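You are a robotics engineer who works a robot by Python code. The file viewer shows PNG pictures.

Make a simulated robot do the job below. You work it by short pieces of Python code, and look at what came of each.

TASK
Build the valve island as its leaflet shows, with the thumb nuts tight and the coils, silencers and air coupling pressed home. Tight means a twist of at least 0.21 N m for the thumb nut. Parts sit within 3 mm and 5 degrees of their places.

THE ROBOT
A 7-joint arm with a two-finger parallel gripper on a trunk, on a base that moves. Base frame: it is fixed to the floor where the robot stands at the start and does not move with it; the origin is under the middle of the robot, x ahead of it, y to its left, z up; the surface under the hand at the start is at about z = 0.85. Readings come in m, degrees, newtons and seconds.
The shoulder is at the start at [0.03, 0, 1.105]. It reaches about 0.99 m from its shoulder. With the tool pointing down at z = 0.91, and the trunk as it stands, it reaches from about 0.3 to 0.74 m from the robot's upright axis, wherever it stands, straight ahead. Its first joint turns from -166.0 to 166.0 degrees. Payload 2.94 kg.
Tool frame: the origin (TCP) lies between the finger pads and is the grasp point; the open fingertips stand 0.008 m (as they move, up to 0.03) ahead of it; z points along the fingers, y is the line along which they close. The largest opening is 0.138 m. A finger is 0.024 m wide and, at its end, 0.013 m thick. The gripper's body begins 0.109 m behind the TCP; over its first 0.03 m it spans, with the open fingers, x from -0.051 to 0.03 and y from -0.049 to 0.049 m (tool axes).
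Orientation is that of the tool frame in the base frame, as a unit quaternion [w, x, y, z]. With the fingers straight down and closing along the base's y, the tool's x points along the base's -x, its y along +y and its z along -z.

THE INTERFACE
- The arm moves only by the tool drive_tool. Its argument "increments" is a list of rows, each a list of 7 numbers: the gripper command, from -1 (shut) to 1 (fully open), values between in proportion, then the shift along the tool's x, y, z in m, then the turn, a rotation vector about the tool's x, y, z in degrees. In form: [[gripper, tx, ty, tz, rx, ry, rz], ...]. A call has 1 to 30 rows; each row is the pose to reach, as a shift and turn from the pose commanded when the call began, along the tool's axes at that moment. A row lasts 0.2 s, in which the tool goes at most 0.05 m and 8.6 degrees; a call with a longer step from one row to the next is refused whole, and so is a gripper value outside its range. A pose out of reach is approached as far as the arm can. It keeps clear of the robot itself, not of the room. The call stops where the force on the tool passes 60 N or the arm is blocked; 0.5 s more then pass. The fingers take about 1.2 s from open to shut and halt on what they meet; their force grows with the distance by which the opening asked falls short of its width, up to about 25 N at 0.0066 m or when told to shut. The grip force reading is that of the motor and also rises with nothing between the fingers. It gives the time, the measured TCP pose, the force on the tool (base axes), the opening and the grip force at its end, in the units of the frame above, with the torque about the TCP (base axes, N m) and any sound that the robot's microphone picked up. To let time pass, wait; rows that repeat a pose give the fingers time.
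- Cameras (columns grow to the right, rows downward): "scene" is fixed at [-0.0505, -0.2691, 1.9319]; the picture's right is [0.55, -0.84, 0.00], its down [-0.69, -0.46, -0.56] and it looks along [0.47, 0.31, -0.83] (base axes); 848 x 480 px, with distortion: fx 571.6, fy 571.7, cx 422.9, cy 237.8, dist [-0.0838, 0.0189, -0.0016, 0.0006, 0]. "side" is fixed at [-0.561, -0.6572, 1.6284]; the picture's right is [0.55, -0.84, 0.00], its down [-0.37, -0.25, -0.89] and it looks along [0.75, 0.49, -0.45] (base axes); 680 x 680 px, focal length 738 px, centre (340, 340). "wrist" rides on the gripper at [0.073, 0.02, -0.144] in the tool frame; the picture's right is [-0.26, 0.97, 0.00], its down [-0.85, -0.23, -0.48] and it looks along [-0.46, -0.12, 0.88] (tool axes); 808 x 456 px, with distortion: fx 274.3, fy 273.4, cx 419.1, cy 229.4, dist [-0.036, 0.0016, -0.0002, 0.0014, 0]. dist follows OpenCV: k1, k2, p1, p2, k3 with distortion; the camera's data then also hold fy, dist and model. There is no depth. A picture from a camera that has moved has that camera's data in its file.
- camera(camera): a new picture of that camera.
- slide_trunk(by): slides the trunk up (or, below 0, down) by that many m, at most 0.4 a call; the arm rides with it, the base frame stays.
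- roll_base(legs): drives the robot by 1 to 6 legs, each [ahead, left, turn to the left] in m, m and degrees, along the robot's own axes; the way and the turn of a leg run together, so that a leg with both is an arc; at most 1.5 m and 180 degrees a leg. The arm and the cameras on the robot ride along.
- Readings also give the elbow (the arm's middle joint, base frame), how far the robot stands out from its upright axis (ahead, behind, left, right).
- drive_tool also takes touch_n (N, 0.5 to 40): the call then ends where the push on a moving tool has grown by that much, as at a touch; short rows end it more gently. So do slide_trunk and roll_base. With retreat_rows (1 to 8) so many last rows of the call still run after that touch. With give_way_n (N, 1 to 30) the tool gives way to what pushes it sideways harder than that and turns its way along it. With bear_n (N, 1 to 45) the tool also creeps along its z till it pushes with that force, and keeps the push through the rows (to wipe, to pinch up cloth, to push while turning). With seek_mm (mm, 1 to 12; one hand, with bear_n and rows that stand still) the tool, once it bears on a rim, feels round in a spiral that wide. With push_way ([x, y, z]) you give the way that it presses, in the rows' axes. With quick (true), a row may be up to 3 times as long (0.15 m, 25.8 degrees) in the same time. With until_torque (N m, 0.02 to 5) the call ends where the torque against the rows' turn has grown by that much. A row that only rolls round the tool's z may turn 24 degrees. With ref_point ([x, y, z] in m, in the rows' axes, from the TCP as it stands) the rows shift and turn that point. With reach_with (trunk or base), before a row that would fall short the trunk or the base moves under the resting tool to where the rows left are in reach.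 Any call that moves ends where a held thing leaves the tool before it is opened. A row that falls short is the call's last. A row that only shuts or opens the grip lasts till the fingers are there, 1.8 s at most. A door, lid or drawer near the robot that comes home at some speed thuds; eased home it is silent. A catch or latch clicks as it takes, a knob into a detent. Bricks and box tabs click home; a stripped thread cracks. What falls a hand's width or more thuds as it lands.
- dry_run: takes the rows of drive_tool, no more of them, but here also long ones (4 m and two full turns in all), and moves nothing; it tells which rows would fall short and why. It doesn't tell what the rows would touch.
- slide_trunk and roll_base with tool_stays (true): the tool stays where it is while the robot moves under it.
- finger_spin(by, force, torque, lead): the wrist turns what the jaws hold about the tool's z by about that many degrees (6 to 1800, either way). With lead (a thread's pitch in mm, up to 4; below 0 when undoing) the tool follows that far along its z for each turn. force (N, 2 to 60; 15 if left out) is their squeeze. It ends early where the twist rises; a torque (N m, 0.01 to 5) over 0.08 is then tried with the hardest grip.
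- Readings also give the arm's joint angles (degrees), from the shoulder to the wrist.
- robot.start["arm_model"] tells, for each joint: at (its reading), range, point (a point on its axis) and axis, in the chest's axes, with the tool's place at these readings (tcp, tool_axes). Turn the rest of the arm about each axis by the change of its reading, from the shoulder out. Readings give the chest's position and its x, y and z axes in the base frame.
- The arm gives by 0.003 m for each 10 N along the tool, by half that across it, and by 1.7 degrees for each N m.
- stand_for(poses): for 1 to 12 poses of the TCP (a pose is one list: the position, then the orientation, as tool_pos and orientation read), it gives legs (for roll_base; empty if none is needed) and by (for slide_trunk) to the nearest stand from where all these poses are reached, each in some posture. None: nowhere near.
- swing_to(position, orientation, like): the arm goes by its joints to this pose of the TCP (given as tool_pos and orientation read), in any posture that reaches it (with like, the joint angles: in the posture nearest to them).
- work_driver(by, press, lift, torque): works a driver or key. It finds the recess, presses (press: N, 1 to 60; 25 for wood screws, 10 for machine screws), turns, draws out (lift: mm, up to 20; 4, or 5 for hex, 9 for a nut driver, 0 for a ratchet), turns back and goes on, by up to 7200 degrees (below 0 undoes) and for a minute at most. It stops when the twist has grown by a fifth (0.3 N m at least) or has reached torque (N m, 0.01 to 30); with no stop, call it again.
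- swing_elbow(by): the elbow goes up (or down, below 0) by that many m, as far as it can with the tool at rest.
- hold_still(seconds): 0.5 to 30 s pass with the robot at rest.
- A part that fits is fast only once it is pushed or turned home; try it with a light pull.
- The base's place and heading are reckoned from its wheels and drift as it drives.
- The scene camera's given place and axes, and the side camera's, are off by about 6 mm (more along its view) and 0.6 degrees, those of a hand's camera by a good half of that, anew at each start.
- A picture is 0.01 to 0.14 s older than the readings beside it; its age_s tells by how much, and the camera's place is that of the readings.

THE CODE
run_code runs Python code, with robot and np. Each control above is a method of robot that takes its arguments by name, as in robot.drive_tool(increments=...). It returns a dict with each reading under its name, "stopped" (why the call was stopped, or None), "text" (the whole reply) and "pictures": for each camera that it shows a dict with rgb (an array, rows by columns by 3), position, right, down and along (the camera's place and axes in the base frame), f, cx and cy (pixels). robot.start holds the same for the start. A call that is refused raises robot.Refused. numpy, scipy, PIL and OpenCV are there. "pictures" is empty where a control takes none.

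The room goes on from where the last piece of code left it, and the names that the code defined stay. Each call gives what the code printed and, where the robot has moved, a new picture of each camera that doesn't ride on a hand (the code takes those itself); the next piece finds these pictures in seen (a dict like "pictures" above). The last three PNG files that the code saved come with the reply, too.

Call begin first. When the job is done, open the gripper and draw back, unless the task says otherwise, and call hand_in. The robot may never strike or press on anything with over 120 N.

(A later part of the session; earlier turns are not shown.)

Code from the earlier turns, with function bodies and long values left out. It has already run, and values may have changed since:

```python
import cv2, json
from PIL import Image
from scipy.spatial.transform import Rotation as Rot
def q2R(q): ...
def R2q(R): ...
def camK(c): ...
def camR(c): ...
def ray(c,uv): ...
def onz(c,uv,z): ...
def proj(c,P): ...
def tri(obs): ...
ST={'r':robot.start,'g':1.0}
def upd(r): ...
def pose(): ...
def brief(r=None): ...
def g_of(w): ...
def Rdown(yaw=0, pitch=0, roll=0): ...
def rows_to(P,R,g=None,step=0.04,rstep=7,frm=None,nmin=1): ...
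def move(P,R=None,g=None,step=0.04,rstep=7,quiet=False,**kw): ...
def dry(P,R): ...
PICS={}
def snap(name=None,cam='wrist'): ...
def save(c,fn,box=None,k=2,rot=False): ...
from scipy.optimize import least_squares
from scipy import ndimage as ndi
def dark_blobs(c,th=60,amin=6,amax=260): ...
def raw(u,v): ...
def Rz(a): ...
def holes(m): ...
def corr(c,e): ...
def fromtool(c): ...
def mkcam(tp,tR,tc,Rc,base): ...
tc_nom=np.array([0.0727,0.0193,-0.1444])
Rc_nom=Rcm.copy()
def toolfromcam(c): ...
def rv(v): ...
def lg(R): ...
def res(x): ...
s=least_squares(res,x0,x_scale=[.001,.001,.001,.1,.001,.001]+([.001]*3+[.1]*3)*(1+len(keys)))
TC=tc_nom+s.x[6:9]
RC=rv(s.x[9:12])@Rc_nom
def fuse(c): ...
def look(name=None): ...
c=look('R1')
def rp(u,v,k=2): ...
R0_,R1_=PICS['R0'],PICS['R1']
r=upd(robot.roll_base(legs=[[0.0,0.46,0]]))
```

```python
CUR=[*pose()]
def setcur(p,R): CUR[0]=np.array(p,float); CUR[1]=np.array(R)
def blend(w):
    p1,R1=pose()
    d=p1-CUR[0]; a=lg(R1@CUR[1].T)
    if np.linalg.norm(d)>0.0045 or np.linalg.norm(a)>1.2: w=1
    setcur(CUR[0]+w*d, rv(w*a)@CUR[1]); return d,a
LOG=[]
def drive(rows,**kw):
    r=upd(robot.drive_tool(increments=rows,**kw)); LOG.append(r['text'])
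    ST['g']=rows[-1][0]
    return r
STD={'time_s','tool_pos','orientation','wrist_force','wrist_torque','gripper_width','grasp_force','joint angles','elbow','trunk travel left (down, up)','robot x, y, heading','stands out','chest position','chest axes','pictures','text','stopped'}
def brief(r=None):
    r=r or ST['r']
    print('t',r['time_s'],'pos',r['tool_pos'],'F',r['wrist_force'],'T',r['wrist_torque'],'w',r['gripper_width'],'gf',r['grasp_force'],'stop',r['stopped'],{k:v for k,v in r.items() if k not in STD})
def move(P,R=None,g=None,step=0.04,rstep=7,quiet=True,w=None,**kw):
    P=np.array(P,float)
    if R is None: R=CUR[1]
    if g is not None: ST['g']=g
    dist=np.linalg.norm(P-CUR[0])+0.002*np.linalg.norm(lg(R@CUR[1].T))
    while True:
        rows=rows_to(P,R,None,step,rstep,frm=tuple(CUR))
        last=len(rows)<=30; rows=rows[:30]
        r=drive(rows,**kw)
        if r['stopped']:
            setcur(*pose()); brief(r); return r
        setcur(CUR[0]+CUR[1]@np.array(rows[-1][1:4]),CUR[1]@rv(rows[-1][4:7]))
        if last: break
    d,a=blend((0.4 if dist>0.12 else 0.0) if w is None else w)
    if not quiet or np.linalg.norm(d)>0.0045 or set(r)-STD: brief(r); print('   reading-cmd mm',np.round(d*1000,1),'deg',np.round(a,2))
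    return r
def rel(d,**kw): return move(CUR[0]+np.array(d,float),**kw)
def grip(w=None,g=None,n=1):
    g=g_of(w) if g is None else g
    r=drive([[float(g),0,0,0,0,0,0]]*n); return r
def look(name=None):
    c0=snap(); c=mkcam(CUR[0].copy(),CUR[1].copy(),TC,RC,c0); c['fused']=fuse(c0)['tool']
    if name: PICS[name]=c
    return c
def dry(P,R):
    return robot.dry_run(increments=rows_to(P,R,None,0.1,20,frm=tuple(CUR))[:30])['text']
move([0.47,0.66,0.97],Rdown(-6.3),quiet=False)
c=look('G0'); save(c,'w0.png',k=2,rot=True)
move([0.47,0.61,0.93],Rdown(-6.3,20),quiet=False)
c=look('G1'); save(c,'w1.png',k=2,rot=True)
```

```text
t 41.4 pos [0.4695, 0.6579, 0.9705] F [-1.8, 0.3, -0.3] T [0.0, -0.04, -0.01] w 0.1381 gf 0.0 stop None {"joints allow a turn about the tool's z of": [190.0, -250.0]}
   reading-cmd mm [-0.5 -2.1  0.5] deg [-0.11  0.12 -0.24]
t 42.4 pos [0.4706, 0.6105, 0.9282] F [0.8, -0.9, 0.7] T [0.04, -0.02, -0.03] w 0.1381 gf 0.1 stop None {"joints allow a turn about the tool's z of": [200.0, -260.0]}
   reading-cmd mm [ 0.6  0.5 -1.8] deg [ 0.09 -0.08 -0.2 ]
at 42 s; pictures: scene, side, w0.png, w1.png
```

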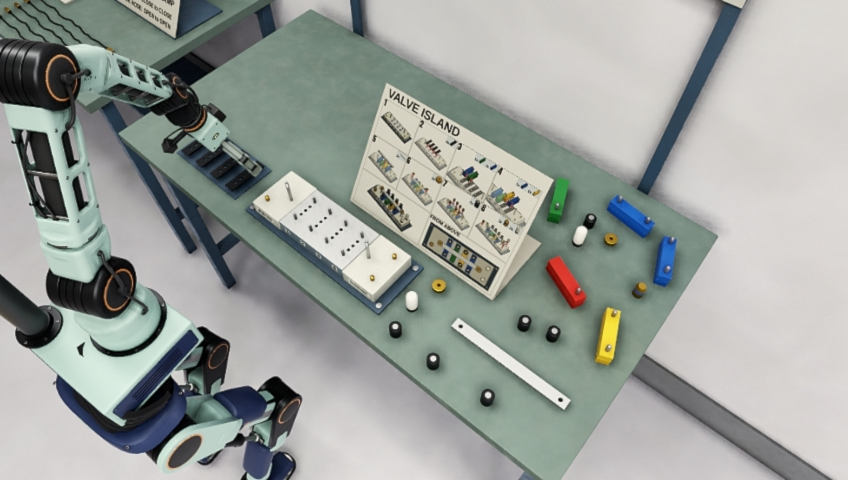

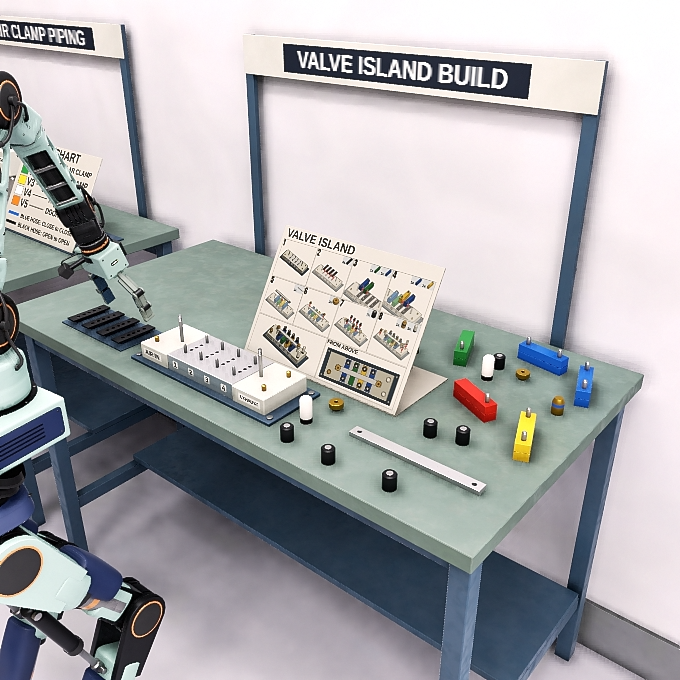

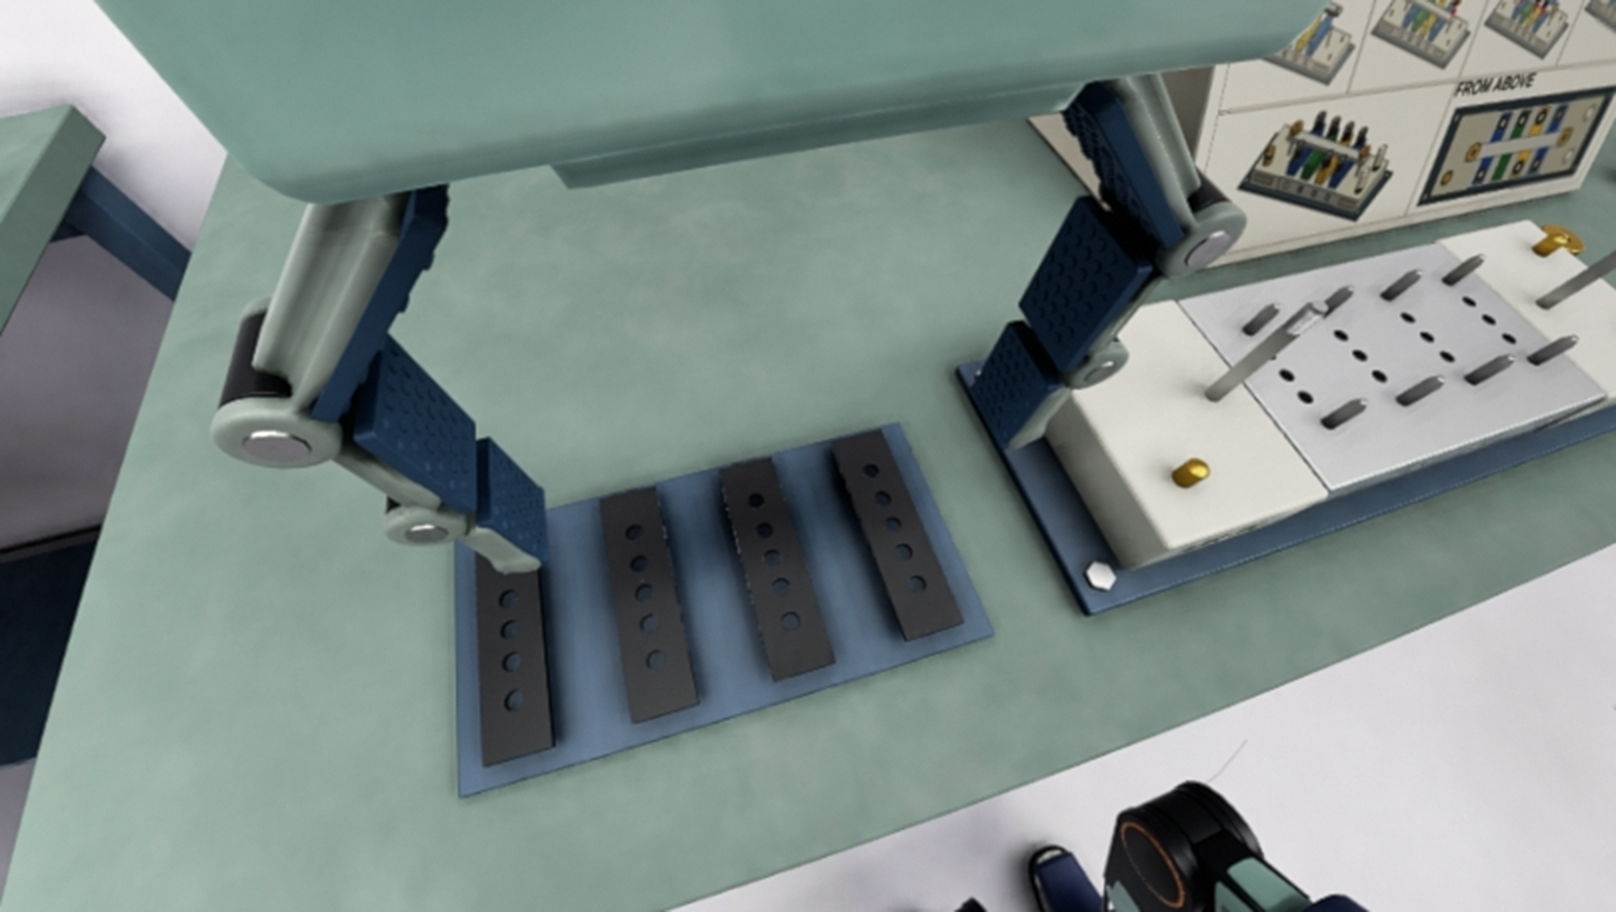

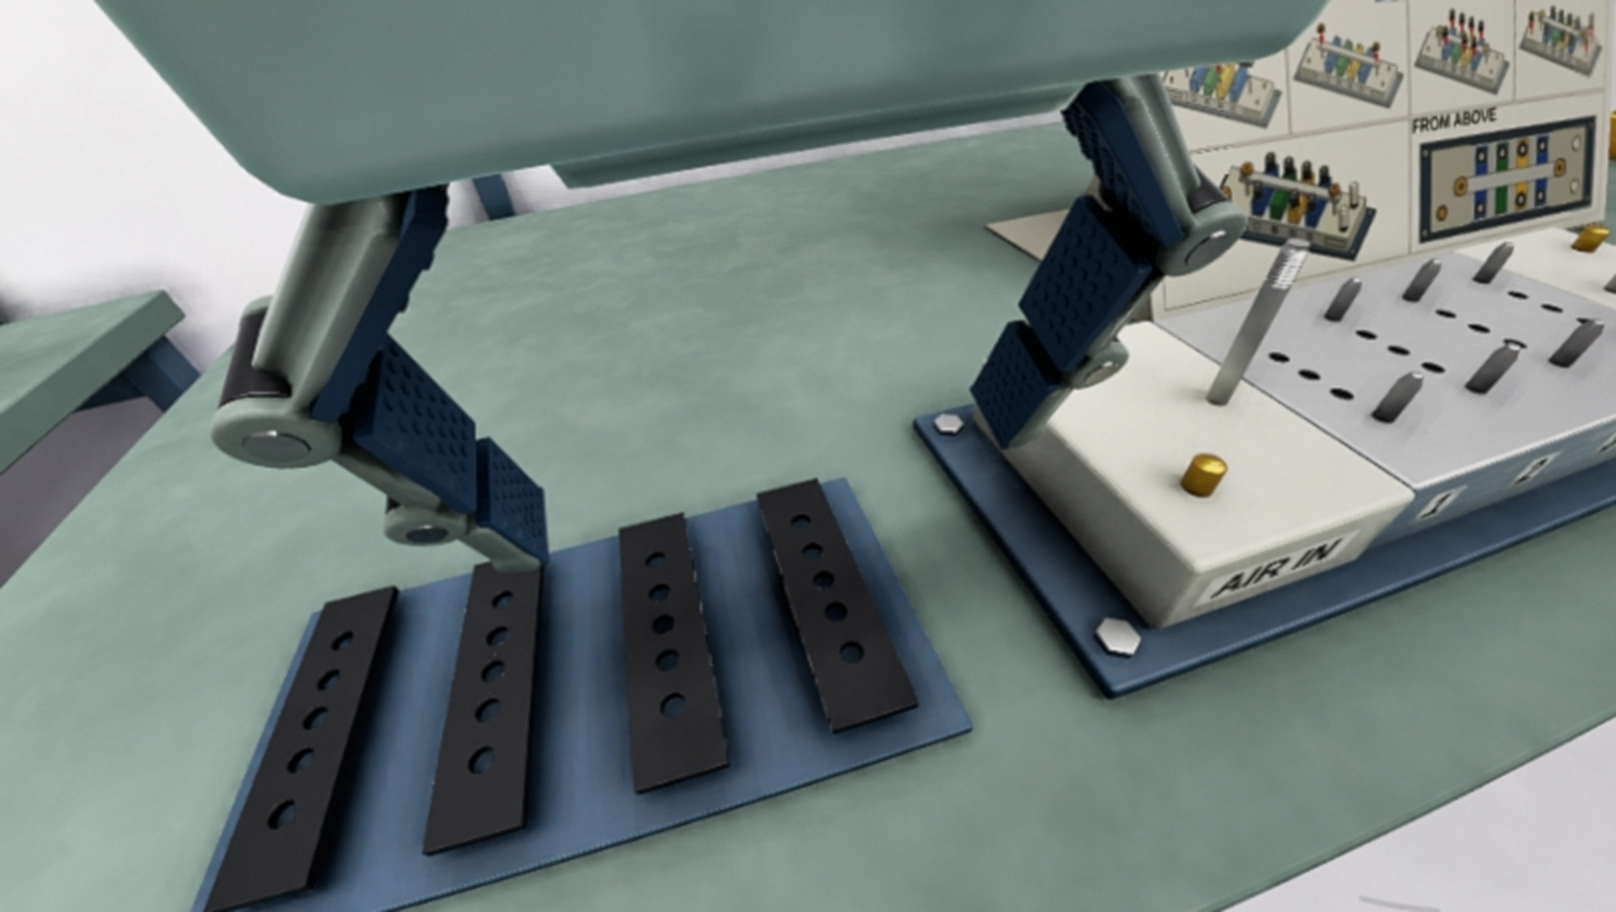

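```python
STD.add("joints allow a turn about the tool's z of")
G0,G1=PICS['G0'],PICS['G1']
for n,a,b in [('g4 h1',(871,470),(800,520)),('g4 h5',(917,583),(851,652)),('g3 h1',(756,499),(655,559)),('g3 h5',(791,621),(673,705)),('g2 h5',(656,659),(481,761)),('g4 NR',(962,623),(917,705)),('g4 NL',(906,639),(834,728)),('g4 FR',(881,430),(817,479)),('g4 FL',(832,442),(757,493)),('tray NR',(993,634),(971,728)),('tray FR',(899,423),(846,478)),('bolt',(1101,575),(1119,636)),('stud top',(1319,307),(1298,244)),('stud base',(1213,395),(1217,398)),('pin top',(1363,403),(1418,376)),('pin base',(1330,421),(1382,414)),('hole',(1305,397),(1342,394)),('spigot top',(1200,466),(1213,462))]:
    print(n,tri([(G0,rp(*a)),(G1,rp(*b))]))
def saver(c,fn,box,k):
    # box in the 2x rotated picture's coordinates
    im=c['rgb'][::-1,::-1][box[1]//2:box[3]//2,box[0]//2:box[2]//2]
    Image.fromarray(np.ascontiguousarray(im)).resize((int(im.shape[1]*k),int(im.shape[0]*k)),Image.BICUBIC).save(fn)
im=G1['rgb'].astype(float); im=(255*(im/255)**0.55).astype(np.uint8)
saver({'rgb':im},'w0.png',(400,460,1000,900),5)
save(seen['side'],'w1.png',box=(50,290,180,360),k=10)
```

```text
g4 h1 (array([0.4978, 0.5957, 0.8653]), [array([-0.5,  0.4]), array([ 0.6, -0.6])])
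g4 h5 (array([0.438 , 0.6013, 0.8626]), [array([-0.2,  0.2]), array([ 0.3, -0.3])])
g3 h1 (array([0.5044, 0.6561, 0.8644]), [array([-0.1,  0.1]), array([ 0.1, -0.1])])
g3 h5 (array([0.4434, 0.6623, 0.8641]), [array([-0.1,  0.2]), array([ 0.2, -0.3])])
g2 h5 (array([0.4495, 0.7231, 0.8642]), [array([ 0.2, -0.3]), array([-0.3,  0.4])])
g4 NR (array([0.4145, 0.5896, 0.8594]), [array([-0.5,  0.4]), array([ 0.6, -0.7])])
g4 NL (array([0.4177, 0.6172, 0.8611]), [array([-0.4,  0.5]), array([ 0.5, -0.7])])
g4 FR (array([0.5177, 0.5795, 0.8641]), [array([-0.7,  0.5]), array([ 0.8, -0.7])])
g4 FL (array([0.52  , 0.6072, 0.8654]), [array([-0.7,  0.6]), array([ 0.8, -0.7])])
tray NR (array([0.4051, 0.5734, 0.8463]), [array([-0.5,  0.4]), array([ 0.6, -0.7])])
tray FR (array([0.5242, 0.5622, 0.8511]), [array([-0.9,  0.6]), array([ 0.9, -0.8])])
bolt (array([0.4085, 0.5131, 0.8563]), [array([-1.2,  0.4]), array([ 1.5, -0.8])])
stud top (array([0.4583, 0.4332, 0.9609]), [array([-2.8,  0.3]), array([ 3.2, -1.3])])
stud base (array([0.459 , 0.4313, 0.8978]), [array([-2.2,  0.3]), array([ 2.5, -0.9])])
pin top (array([0.4236, 0.3892, 0.9171]), [array([-3.3, -0.1]), array([ 4.3, -0.9])])
pin base (array([0.425 , 0.3875, 0.8985]), [array([-2.3,  0. ]), array([ 3. , -0.6])])
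hole (array([0.4405, 0.385 , 0.8965]), [array([-2.7,  0.1]), array([ 3.3, -0.8])])
spigot top (array([0.4295, 0.474 , 0.9058]), [array([-2.1,  0.3]), array([ 2.7, -0.9])])
at 42 s; pictures: w0.png, w1.png
```

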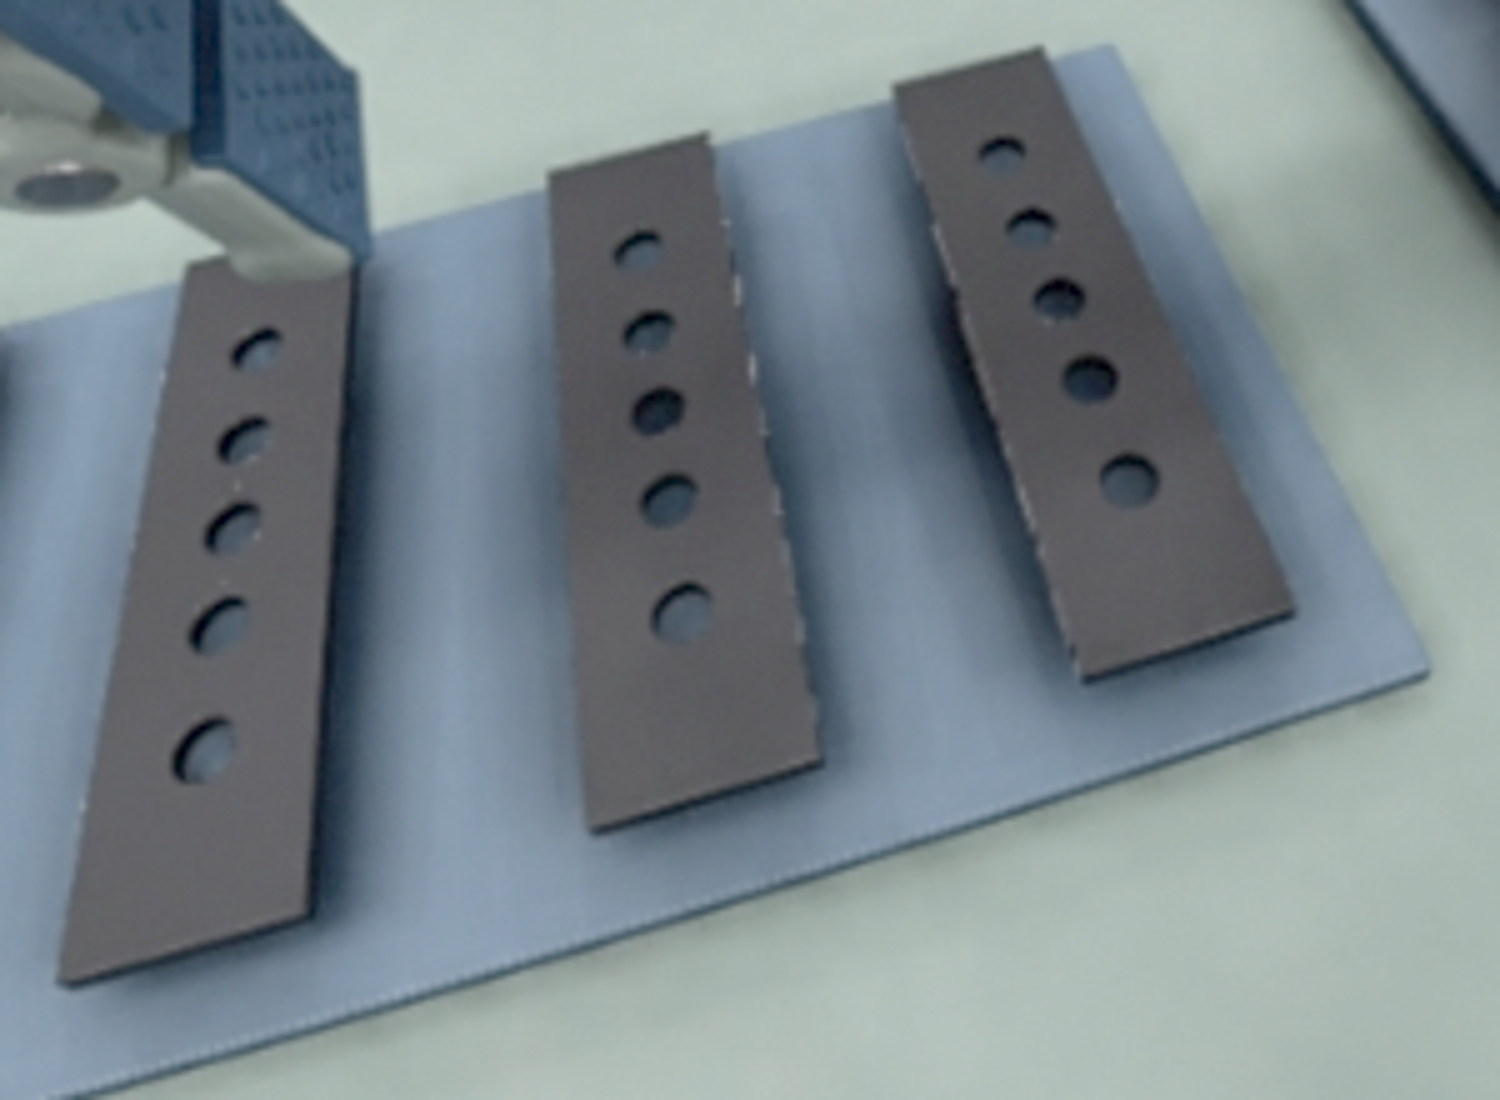

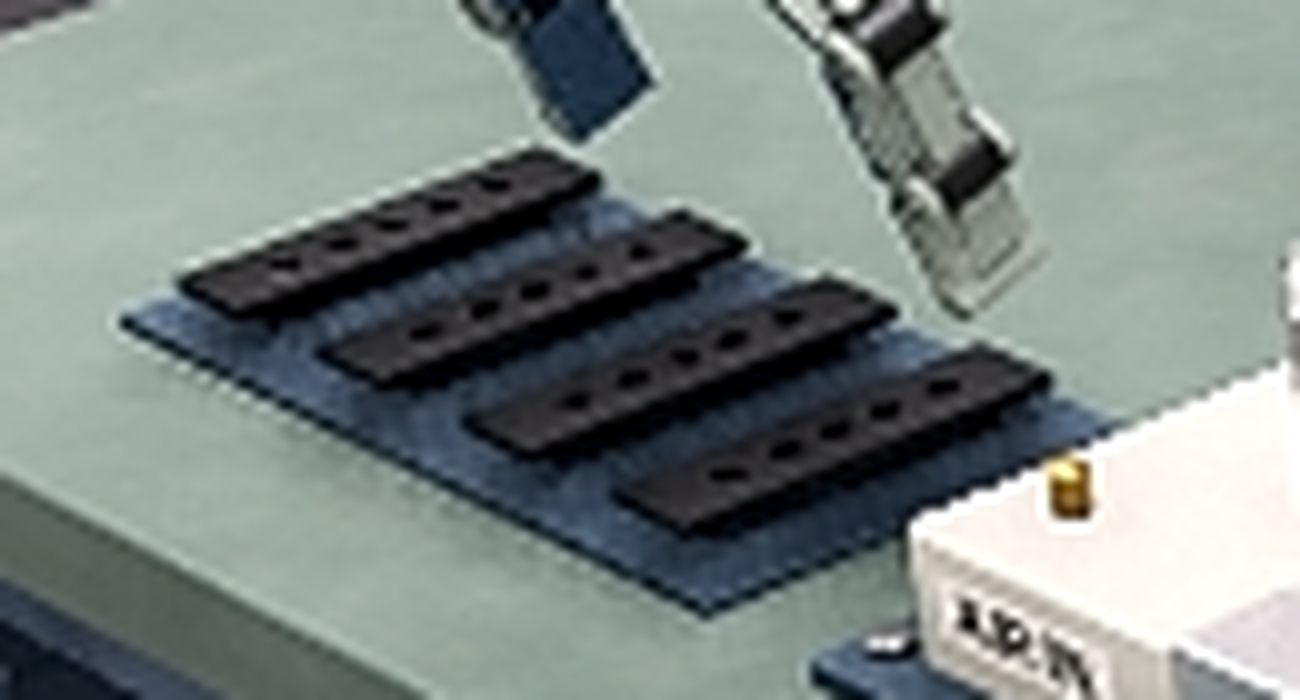

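```python
def touch(dz=-0.03,n=3,step=0.002,R=None,quiet=False):
    d=CUR[1].T@np.array([0,0,dz]); N=min(30,int(np.ceil(abs(dz)/step)))
    rows=[[ST['g']]+[float(x) for x in d*i/N]+[0,0,0] for i in range(1,N+1)]
    r=drive(rows,touch_n=n)
    if r['stopped']: 
        p=pose()[0]; setcur([CUR[0][0],CUR[0][1],p[2]],CUR[1])
    else: setcur(CUR[0]+[0,0,dz],CUR[1])
    if not quiet: brief(r)
    return r
move([0.50,0.66,0.97],Rdown(-6.3))
move([0.60,0.64,0.92],Rdown(-6.3))
ims=[]
for w in (0.138,0.06,0.045,0.028,0.0):
    r=grip(w); print(w,r['gripper_width'],r['grasp_force']); c=look('F%d'%(w*1000)); ims.append(c['rgb'][::-1,::-1][130:400,230:580])
Image.fromarray(np.vstack([np.hstack(ims[1:3]),np.hstack(ims[3:5])])).resize((1400,1080),Image.BICUBIC).save('w0.png')
grip(0.028)
move([0.60,0.64,0.895])
r=touch(-0.03,3,0.001); print(r['text'])
r=upd(robot.hold_still(seconds=0.5)); brief(r)
```

```text
0.138 0.1381 0.1
0.06 0.0598 0.1
0.045 0.045 0.1
0.028 0.0278 0.0
0.0 0.0 19.9
t 53.5 pos [0.5988, 0.6411, 0.8811] F [0.5, -0.1, -0.2] T [-0.02, -0.01, 0.01] w 0.0281 gf 0.1 stop stopped in row 18: the force on the tool changed by as much as was asked; the commanded pose now lies on the row's line, as far along as the tool got {'stopped in row 18': "the force on the tool changed by as much as was asked; the commanded pose now lies on the row's line, as far along as the tool got"}
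time_s: 53.5
tool_pos: [0.5988, 0.6411, 0.8811]
orientation: [-0.001, 0.057, 0.998, 0.001]
wrist_force: [0.5, -0.1, -0.2]
wrist_torque: [-0.02, -0.01, 0.01]
gripper_width: 0.0281
grasp_force: 0.1
joint angles: [-9.2, 48.7, 13.2, 76.2, -11.7, 56.5, 31.4]
elbow: [0.3148, 0.5171, 1.3151]
joints allow a turn about the tool's z of: [180.0, -230.0]
trunk travel left (down, up): [-0.325, 0.129]
robot x, y, heading: [-0.0032, 0.457, 0.3]
stands out: [0.654, 0.283, 0.283, 0.283]
chest position: [-0.0007, 0.4576, 1.1047]
chest axes: [[1.0, 0.0073, 0.0], [-0.0073, 1.0, 0.0], [0.0, 0.0, 1.0]]
stopped in row 18: the force on the tool changed by as much as was asked; the commanded pose now lies on the row's line, as far along as the tool got
t 54.0 pos [0.5988, 0.6411, 0.8811] F [0.6, 0.0, 0.6] T [-0.01, -0.01, 0.03] w 0.0281 gf 0.0 stop None {'mean force': [-0.05, -0.23, 0.21]}
at 54 s; pictures: scene, side, w0.png
```

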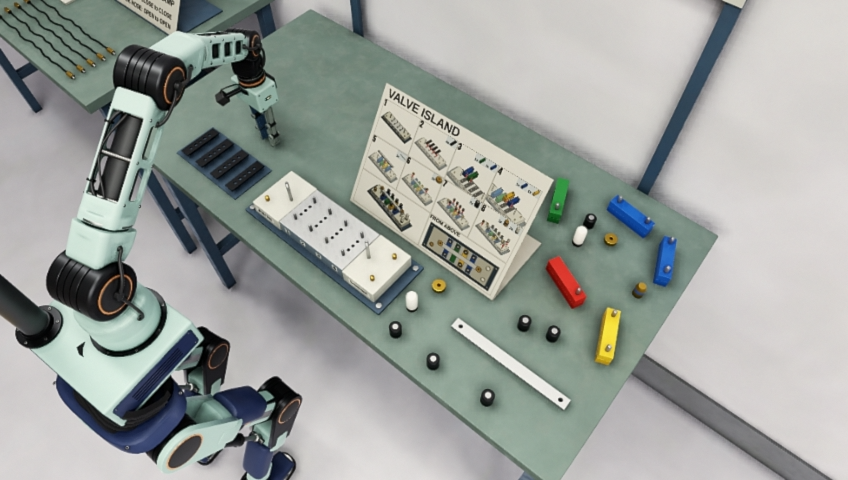

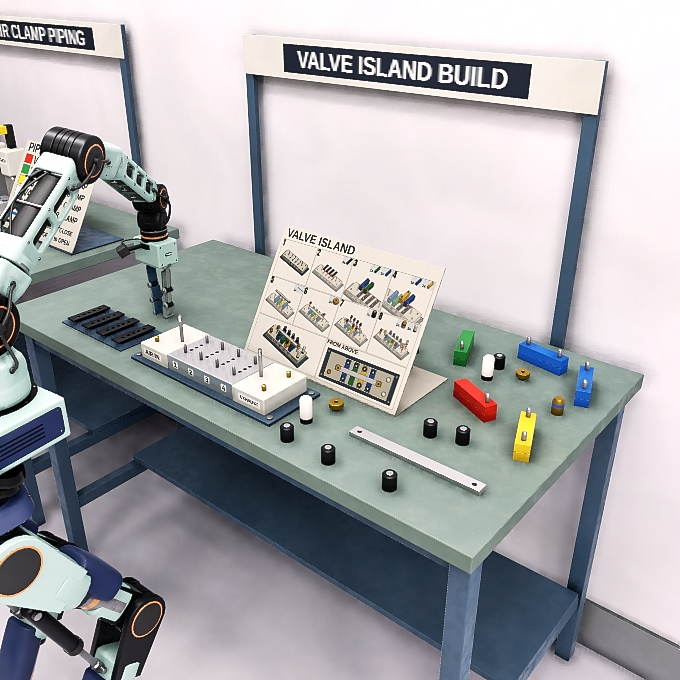

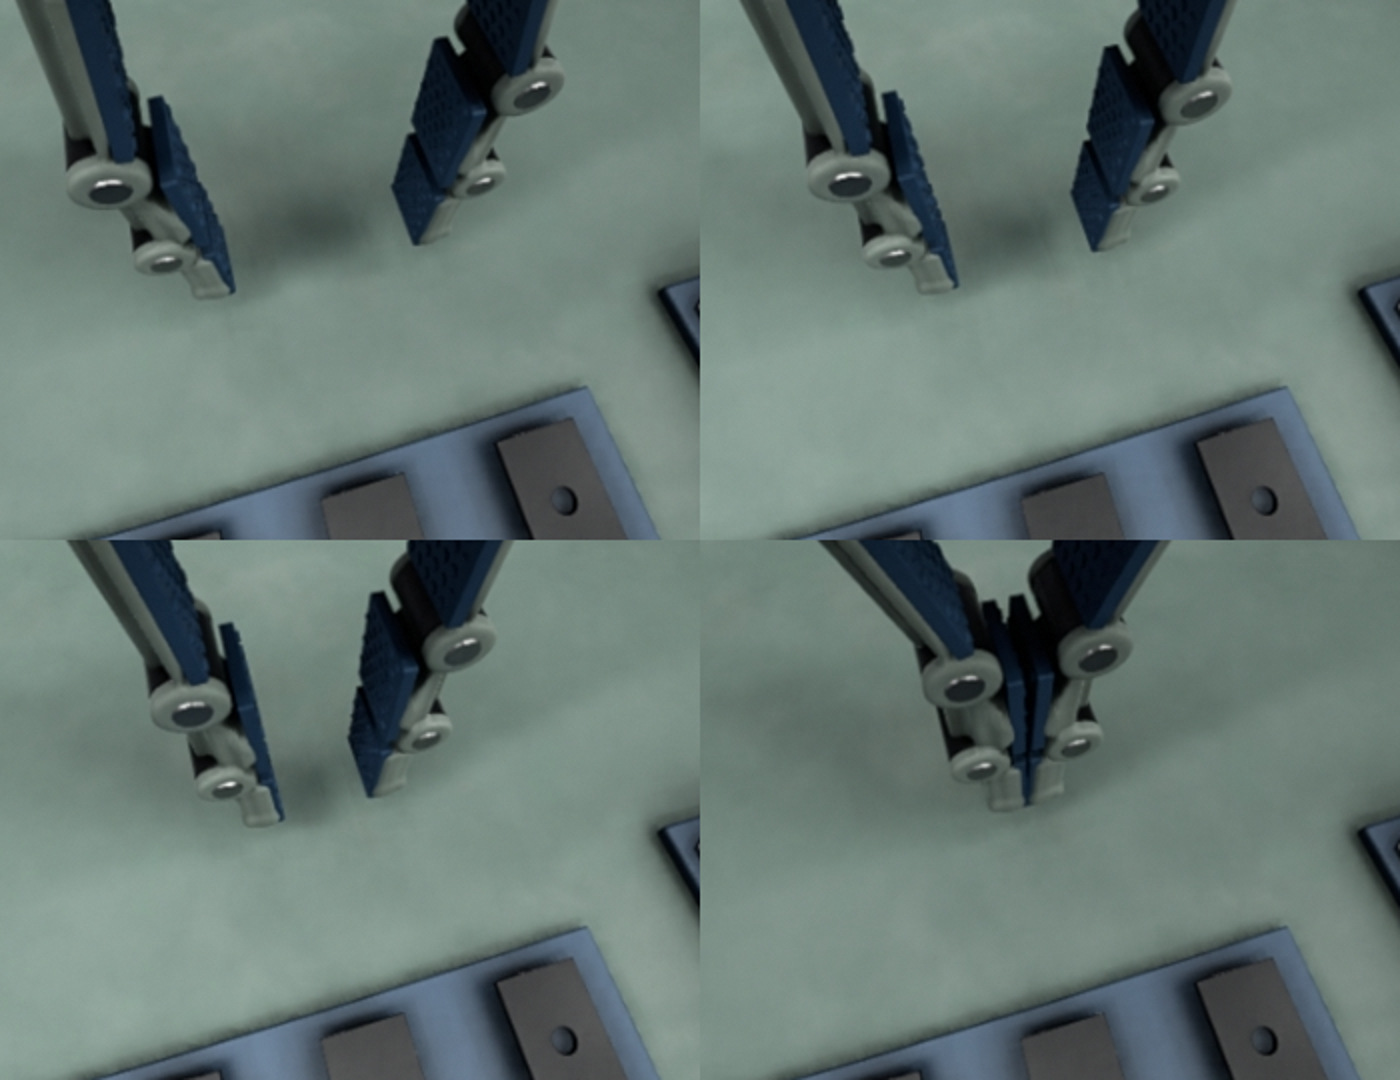

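```python
rel([0,0,0.04])
def toolcam(c): return mkcam(np.zeros(3),np.eye(3),TC,RC,c)
tcam=toolcam(PICS['F0'])
def r1(u,v): return (807-u,455-v)
def q(u,v,ox,oy): return r1(230+((u-ox+.5)/2-.5),130+((v-oy+.5)/2-.5))
for n,uv,z in [('closed',q(1026,804,700,540),0.030),('28L',q(283,820,0,540),0.030),('28R',q(369,797,0,540),0.030),('28Rfar',q(349,741,0,540),0.030),('45L',q(958,287,700,0),0.029),('45R',q(1094,251,700,0),0.029),('45Rfar',q(1072,194,700,0),.029),('60L',q(235,292,0,0),0.028),('60R',q(415,245,0,0),0.028),('60Rfar',q(392,186,0,0),.028),
   ('138L',rp(549,562),0.008),('138R',rp(1003,446),0.008),('138Rfar',rp(972,390),0.008),('138Lfar',rp(545,489),0.008)]:
    print(n,onz(tcam,uv,z)*1000)
```

```text
closed [ 9.3992 -0.9226 30.    ]
28L [11.1003 14.3625 30.    ]
28R [ 10.804  -15.6595  30.    ]
28Rfar [-11.518  -15.3149  30.    ]
45L [11.6527 22.8651 29.    ]
45R [ 11.3194 -24.3033  29.    ]
45Rfar [-11.5802 -23.8756  29.    ]
60L [11.7116 30.4159 28.    ]
60R [ 11.4803 -31.6441  28.    ]
60Rfar [-12.3154 -31.561   28.    ]
138L [10.8897 70.0542  8.    ]
138R [ 10.2477 -72.2417   8.    ]
138Rfar [-12.3027 -71.8787   8.    ]
138Lfar [-12.7573  69.5546   8.    ]
at 55 s; pictures: scene, side
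```

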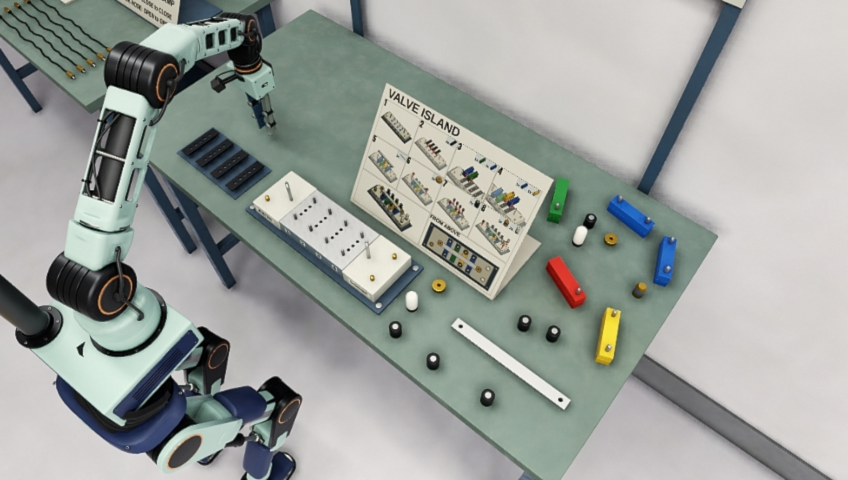

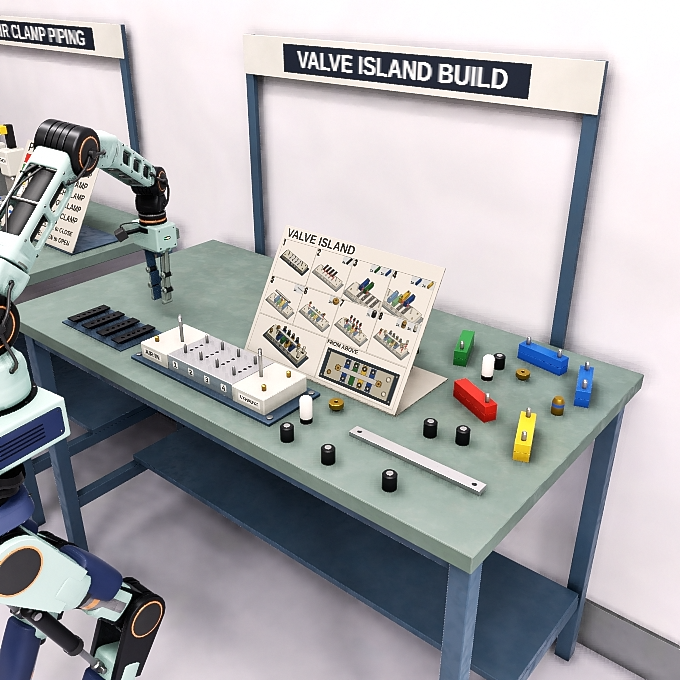

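```python
TC=TC+np.array([0.0003,0.0005,0])
def box(L,W,z0,z1,n=5):
    P=[]
    for z in (z0,z1):
        for t in np.linspace(-.5,.5,n):
            P+= [[t*L,W/2,z],[t*L,-W/2,z]]
    return np.array(P)
def lathe(prof,n=36):
    a=np.linspace(0,2*np.pi,n,endpoint=False)
    return np.vstack([np.c_[r*np.cos(a),r*np.sin(a),np.full(n,z)] for r,z in prof])
def place(M,p): return M@Rz(p[3]).T+np.array(p[:3])
def undist(c,uv):
    K,d=camK(c); return cv2.undistortPointsIter(np.array(uv,float).reshape(-1,1,2),K,d,None,K,(3,50,1e-9)).reshape(-1,2)
def projU(c,P):
    K,d=camK(c); Pc=(P-np.array(c['position']))@camR(c); return Pc[:,:2]/Pc[:,2:]*[K[0,0],K[1,1]]+K[:2,2]
def redist(c,uv):
    K,d=camK(c); n=np.c_[(uv-K[:2,2])/[K[0,0],K[1,1]],np.ones(len(uv))]
    return cv2.projectPoints(n,np.zeros(3),np.zeros(3),K,d)[0].reshape(-1,2)
from scipy.spatial import ConvexHull
def hull(c,P):
    uv=projU(c,P); h=ConvexHull(uv); return uv[h.vertices],h.equations
def hsamples(V,ds=1.5):
    V2=np.vstack([V,V[:1]]); seg=np.diff(V2,axis=0); l=np.linalg.norm(seg,axis=1); cs=np.r_[0,np.cumsum(l)]
    s=np.arange(0,cs[-1],ds); i=np.searchsorted(cs,s,'right')-1
    t=seg[i]/l[i,None]; return V2[i]+t*(s-cs[i])[:,None], np.c_[t[:,1],-t[:,0]]
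def edgefind(c,pts,nrm,rng,chan=None,mask=None,gmin=4):
    im=c['rgb'].astype(np.float32) if chan is None else chan(c['rgb'].astype(np.float32))[...,None]
    ts=np.arange(-rng,rng+.01,0.25)
    S=redist(c,(pts[:,None]+nrm[:,None]*ts[None,:,None]).reshape(-1,2))
    v=np.stack([ndi.map_coordinates(im[...,k],[S[:,1],S[:,0]],order=1,mode='nearest').reshape(len(pts),-1) for k in range(im.shape[2])],-1)
    d=ndi.gaussian_filter1d(v,2.5,axis=1,order=1,mode='nearest')*4
    g=np.linalg.norm(d,axis=2) if chan is None else np.clip(-d[...,0],0,None)
    j=g.argmax(1); ok=(j>0)&(j<len(ts)-1)&(g.max(1)>gmin)
    jj=np.clip(j,1,len(ts)-2); a,b,cc=[g[np.arange(len(g)),jj+k] for k in (-1,0,1)]
    t=ts[jj]+0.25*0.5*(a-cc)/np.minimum(a-2*b+cc,-1e-6)
    E=pts+nrm*t[:,None]; Ed=redist(c,np.where(ok[:,None],E,pts))
    ok&=(Ed[:,0]>1)&(Ed[:,0]<c['rgb'].shape[1]-2)&(Ed[:,1]>1)&(Ed[:,1]<c['rgb'].shape[0]-2)
    if mask is not None:
        ok&=~mask[np.clip(Ed[:,1].round().astype(int),0,mask.shape[0]-1),np.clip(Ed[:,0].round().astype(int),0,mask.shape[1]-1)]
    return E[ok]
def fit(cams,model,p0,free,rngs=(6,4,2.5,2),chan=None,masks=None,prior=None,verbose=True):
    # model(p)-> list of convex point clouds (world)
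    p=np.array(p0,float); free=list(free); sc=np.array([0.2 if abs(i)==3 else 0.001 for i in free])
    for rng in rngs:
        Es=[]
        for ci,c in enumerate(cams):
            for mi,P in enumerate(model(p)):
                V,_=hull(c,P); pts,nr=hsamples(V)
                Es.append((c,mi,edgefind(c,pts,nr,rng,chan,None if masks is None else masks[ci])))
        def res(x):
            pp=p.copy(); pp[free]=x*sc; Ms=model(pp); out=[]
            for c,mi,E in Es:
                if len(E)==0: continue
                _,eq=hull(c,Ms[mi]); out.append((E@eq[:,:2].T+eq[:,2]).max(1))
            return np.concatenate(out)
        s=least_squares(res,p[free]/sc,loss='cauchy',f_scale=max(0.35,rng/8),diff_step=1e-6)
        p[free]=s.x*sc
    if verbose: print('fit',np.round(p,4),'n',len(s.fun),'med',round(float(np.median(abs(s.fun))),2),'inl',round(float(np.mean(abs(s.fun)<0.7)),2))
    return p
def overlay(c,clouds,fn=None,k=6,pad=25,pts=None,gamma=1.0,center=None):
    H=[redist(c,hsamples(hull(c,P)[0],1.0)[0]) for P in clouds]
    A=np.vstack(H+([proj(c,pts)] if pts is not None else []))
    Hh,Ww=c['rgb'].shape[:2]
    x0,y0=np.maximum(A.min(0)-pad,0).astype(int); x1,y1=np.minimum(A.max(0)+pad,[Ww,Hh]).astype(int)
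    im=(255*(c['rgb'][y0:y1,x0:x1]/255.)**gamma).astype(np.uint8)
    k=min(k,1400/im.shape[1],1000/im.shape[0])
    im=cv2.resize(im,None,fx=k,fy=k,interpolation=cv2.INTER_CUBIC)
    for h in H:
        for u in (h[::2]-[x0,y0]+.5)*k-.5: cv2.circle(im,(int(round(u[0])),int(round(u[1]))),1,(255,0,255),-1)
    if pts is not None:
        for u in (proj(c,pts)-[x0,y0]+.5)*k-.5: cv2.drawMarker(im,(int(round(u[0])),int(round(u[1]))),(0,255,0),cv2.MARKER_CROSS,9,1)
    if Ww==808: im=im[::-1,::-1]
    if fn: Image.fromarray(np.ascontiguousarray(im)).save(fn)
    return im
def mont(ims,fn):
    h=max(i.shape[0] for i in ims)
    Image.fromarray(np.hstack([np.pad(i,((0,h-i.shape[0]),(0,6),(0,0))) for i in ims])).save(fn)
grip(0.06)
move([0.468,0.5985,0.93],Rdown(-6.3))
upd(robot.hold_still(seconds=0.5))
c=look('G2')
gas=lambda p:[place(box(p[4],p[5],-0.003,0),p)]
pg=fit([c],gas,[0.468,0.5985,0.8645,-6,0.104,0.028],[0,1,3,4,5])
pg2=fit([PICS['G0'],PICS['G1'],c],gas,pg,[0,1,2,3,4,5])
overlay(c,gas(pg),'w0.png',gamma=0.6,pad=50)
```

```text
fit [ 0.4679  0.5984  0.8645 -5.5019  0.107   0.0289] n 221 med 0.18 inl 0.81
fit [ 0.4681  0.5982  0.8635 -5.5997  0.1069  0.0289] n 628 med 0.3 inl 0.79
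at 57 s; pictures: scene, side, w0.png
```

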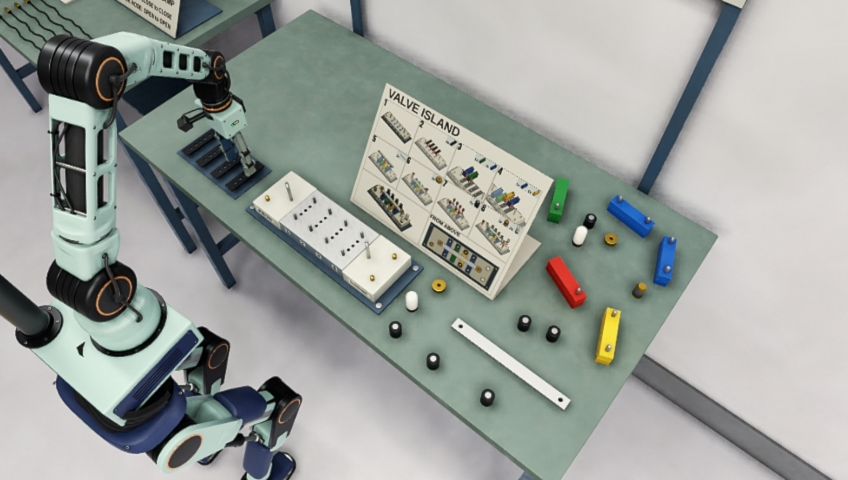

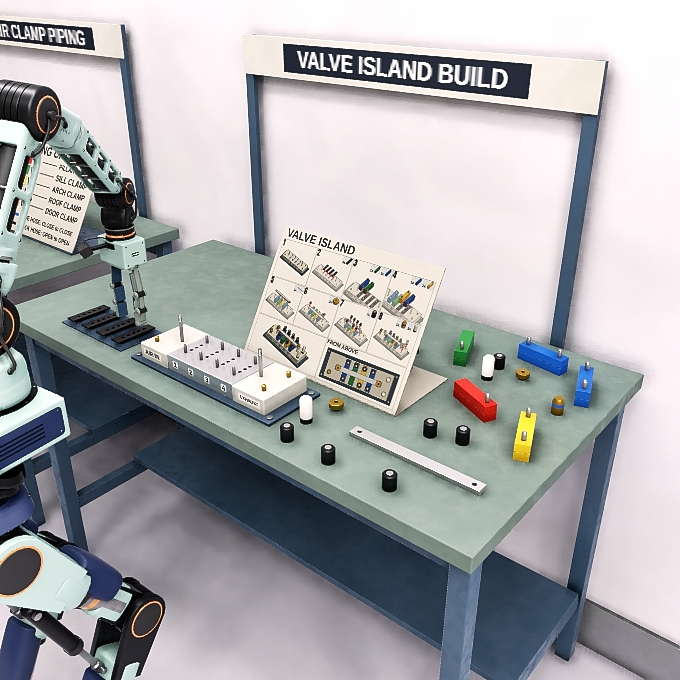

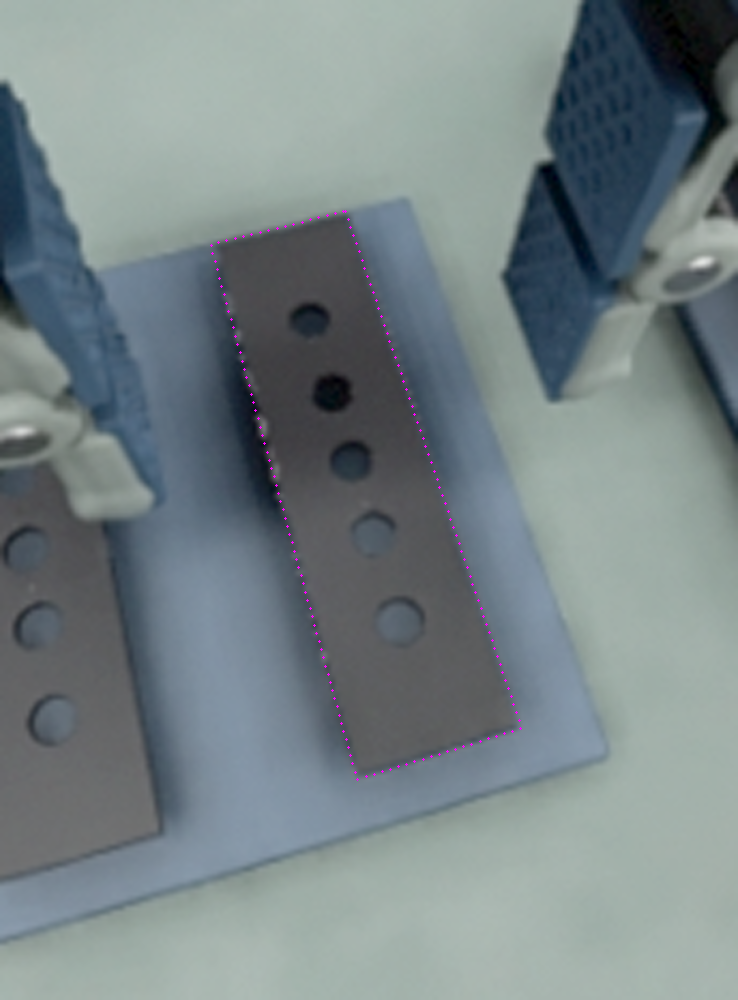

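```python
grip(0.044)
move([pg[0],pg[1],0.905],Rdown(pg[3]))
r=touch(0.8888-CUR[0][2],3,0.002)
r=grip(0.022); brief(r)
c=look('G3')
rel([0,0,0.01],step=0.005); brief()
rel([0,0,0.09]); brief()
c2=look('G4')
def inhand(c): return mkcam(np.zeros(3),Rdown(0),TC,RC,c)   # frame: origin TCP, x = tool -x, z up
ph=fit([inhand(c2)],gas,[0,0,-0.0243,0,0.107,0.0289],[0,1,3])
ph0=fit([inhand(c)],gas,[0,0,-0.0243,0,0.107,0.0289],[0,1,3])
mont([overlay(inhand(c),gas(ph0),gamma=0.6,pad=30,k=5),overlay(inhand(c2),gas(ph),gamma=0.6,pad=30,k=5)],'w0.png')
```

```text
t 60.8 pos [0.4676, 0.5981, 0.8875] F [0.2, -0.9, 0.0] T [0.01, 0.02, 0.0] w 0.0439 gf 0.0 stop None {}
t 61.8 pos [0.4676, 0.5981, 0.8874] F [-0.7, 0.1, 0.7] T [0.01, -0.03, -0.02] w 0.0281 gf 19.4 stop None {'mean force': [-0.14, 0.13, 0.02]}
t 62.7 pos [0.4674, 0.5986, 0.8974] F [-0.1, -0.1, -0.5] T [-0.02, -0.03, 0.0] w 0.0281 gf 19.1 stop None {}
t 63.8 pos [0.4661, 0.6, 0.9885] F [0.1, 0.3, -0.9] T [0.04, 0.03, 0.02] w 0.0281 gf 19.5 stop None {}
fit [ 0.0006 -0.     -0.0243  0.1661  0.107   0.0289] n 257 med 0.29 inl 0.72
fit [ 0.0004 -0.0001 -0.0243  0.2155  0.107   0.0289] n 253 med 0.27 inl 0.7
at 64 s; pictures: scene, side, w0.png
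```

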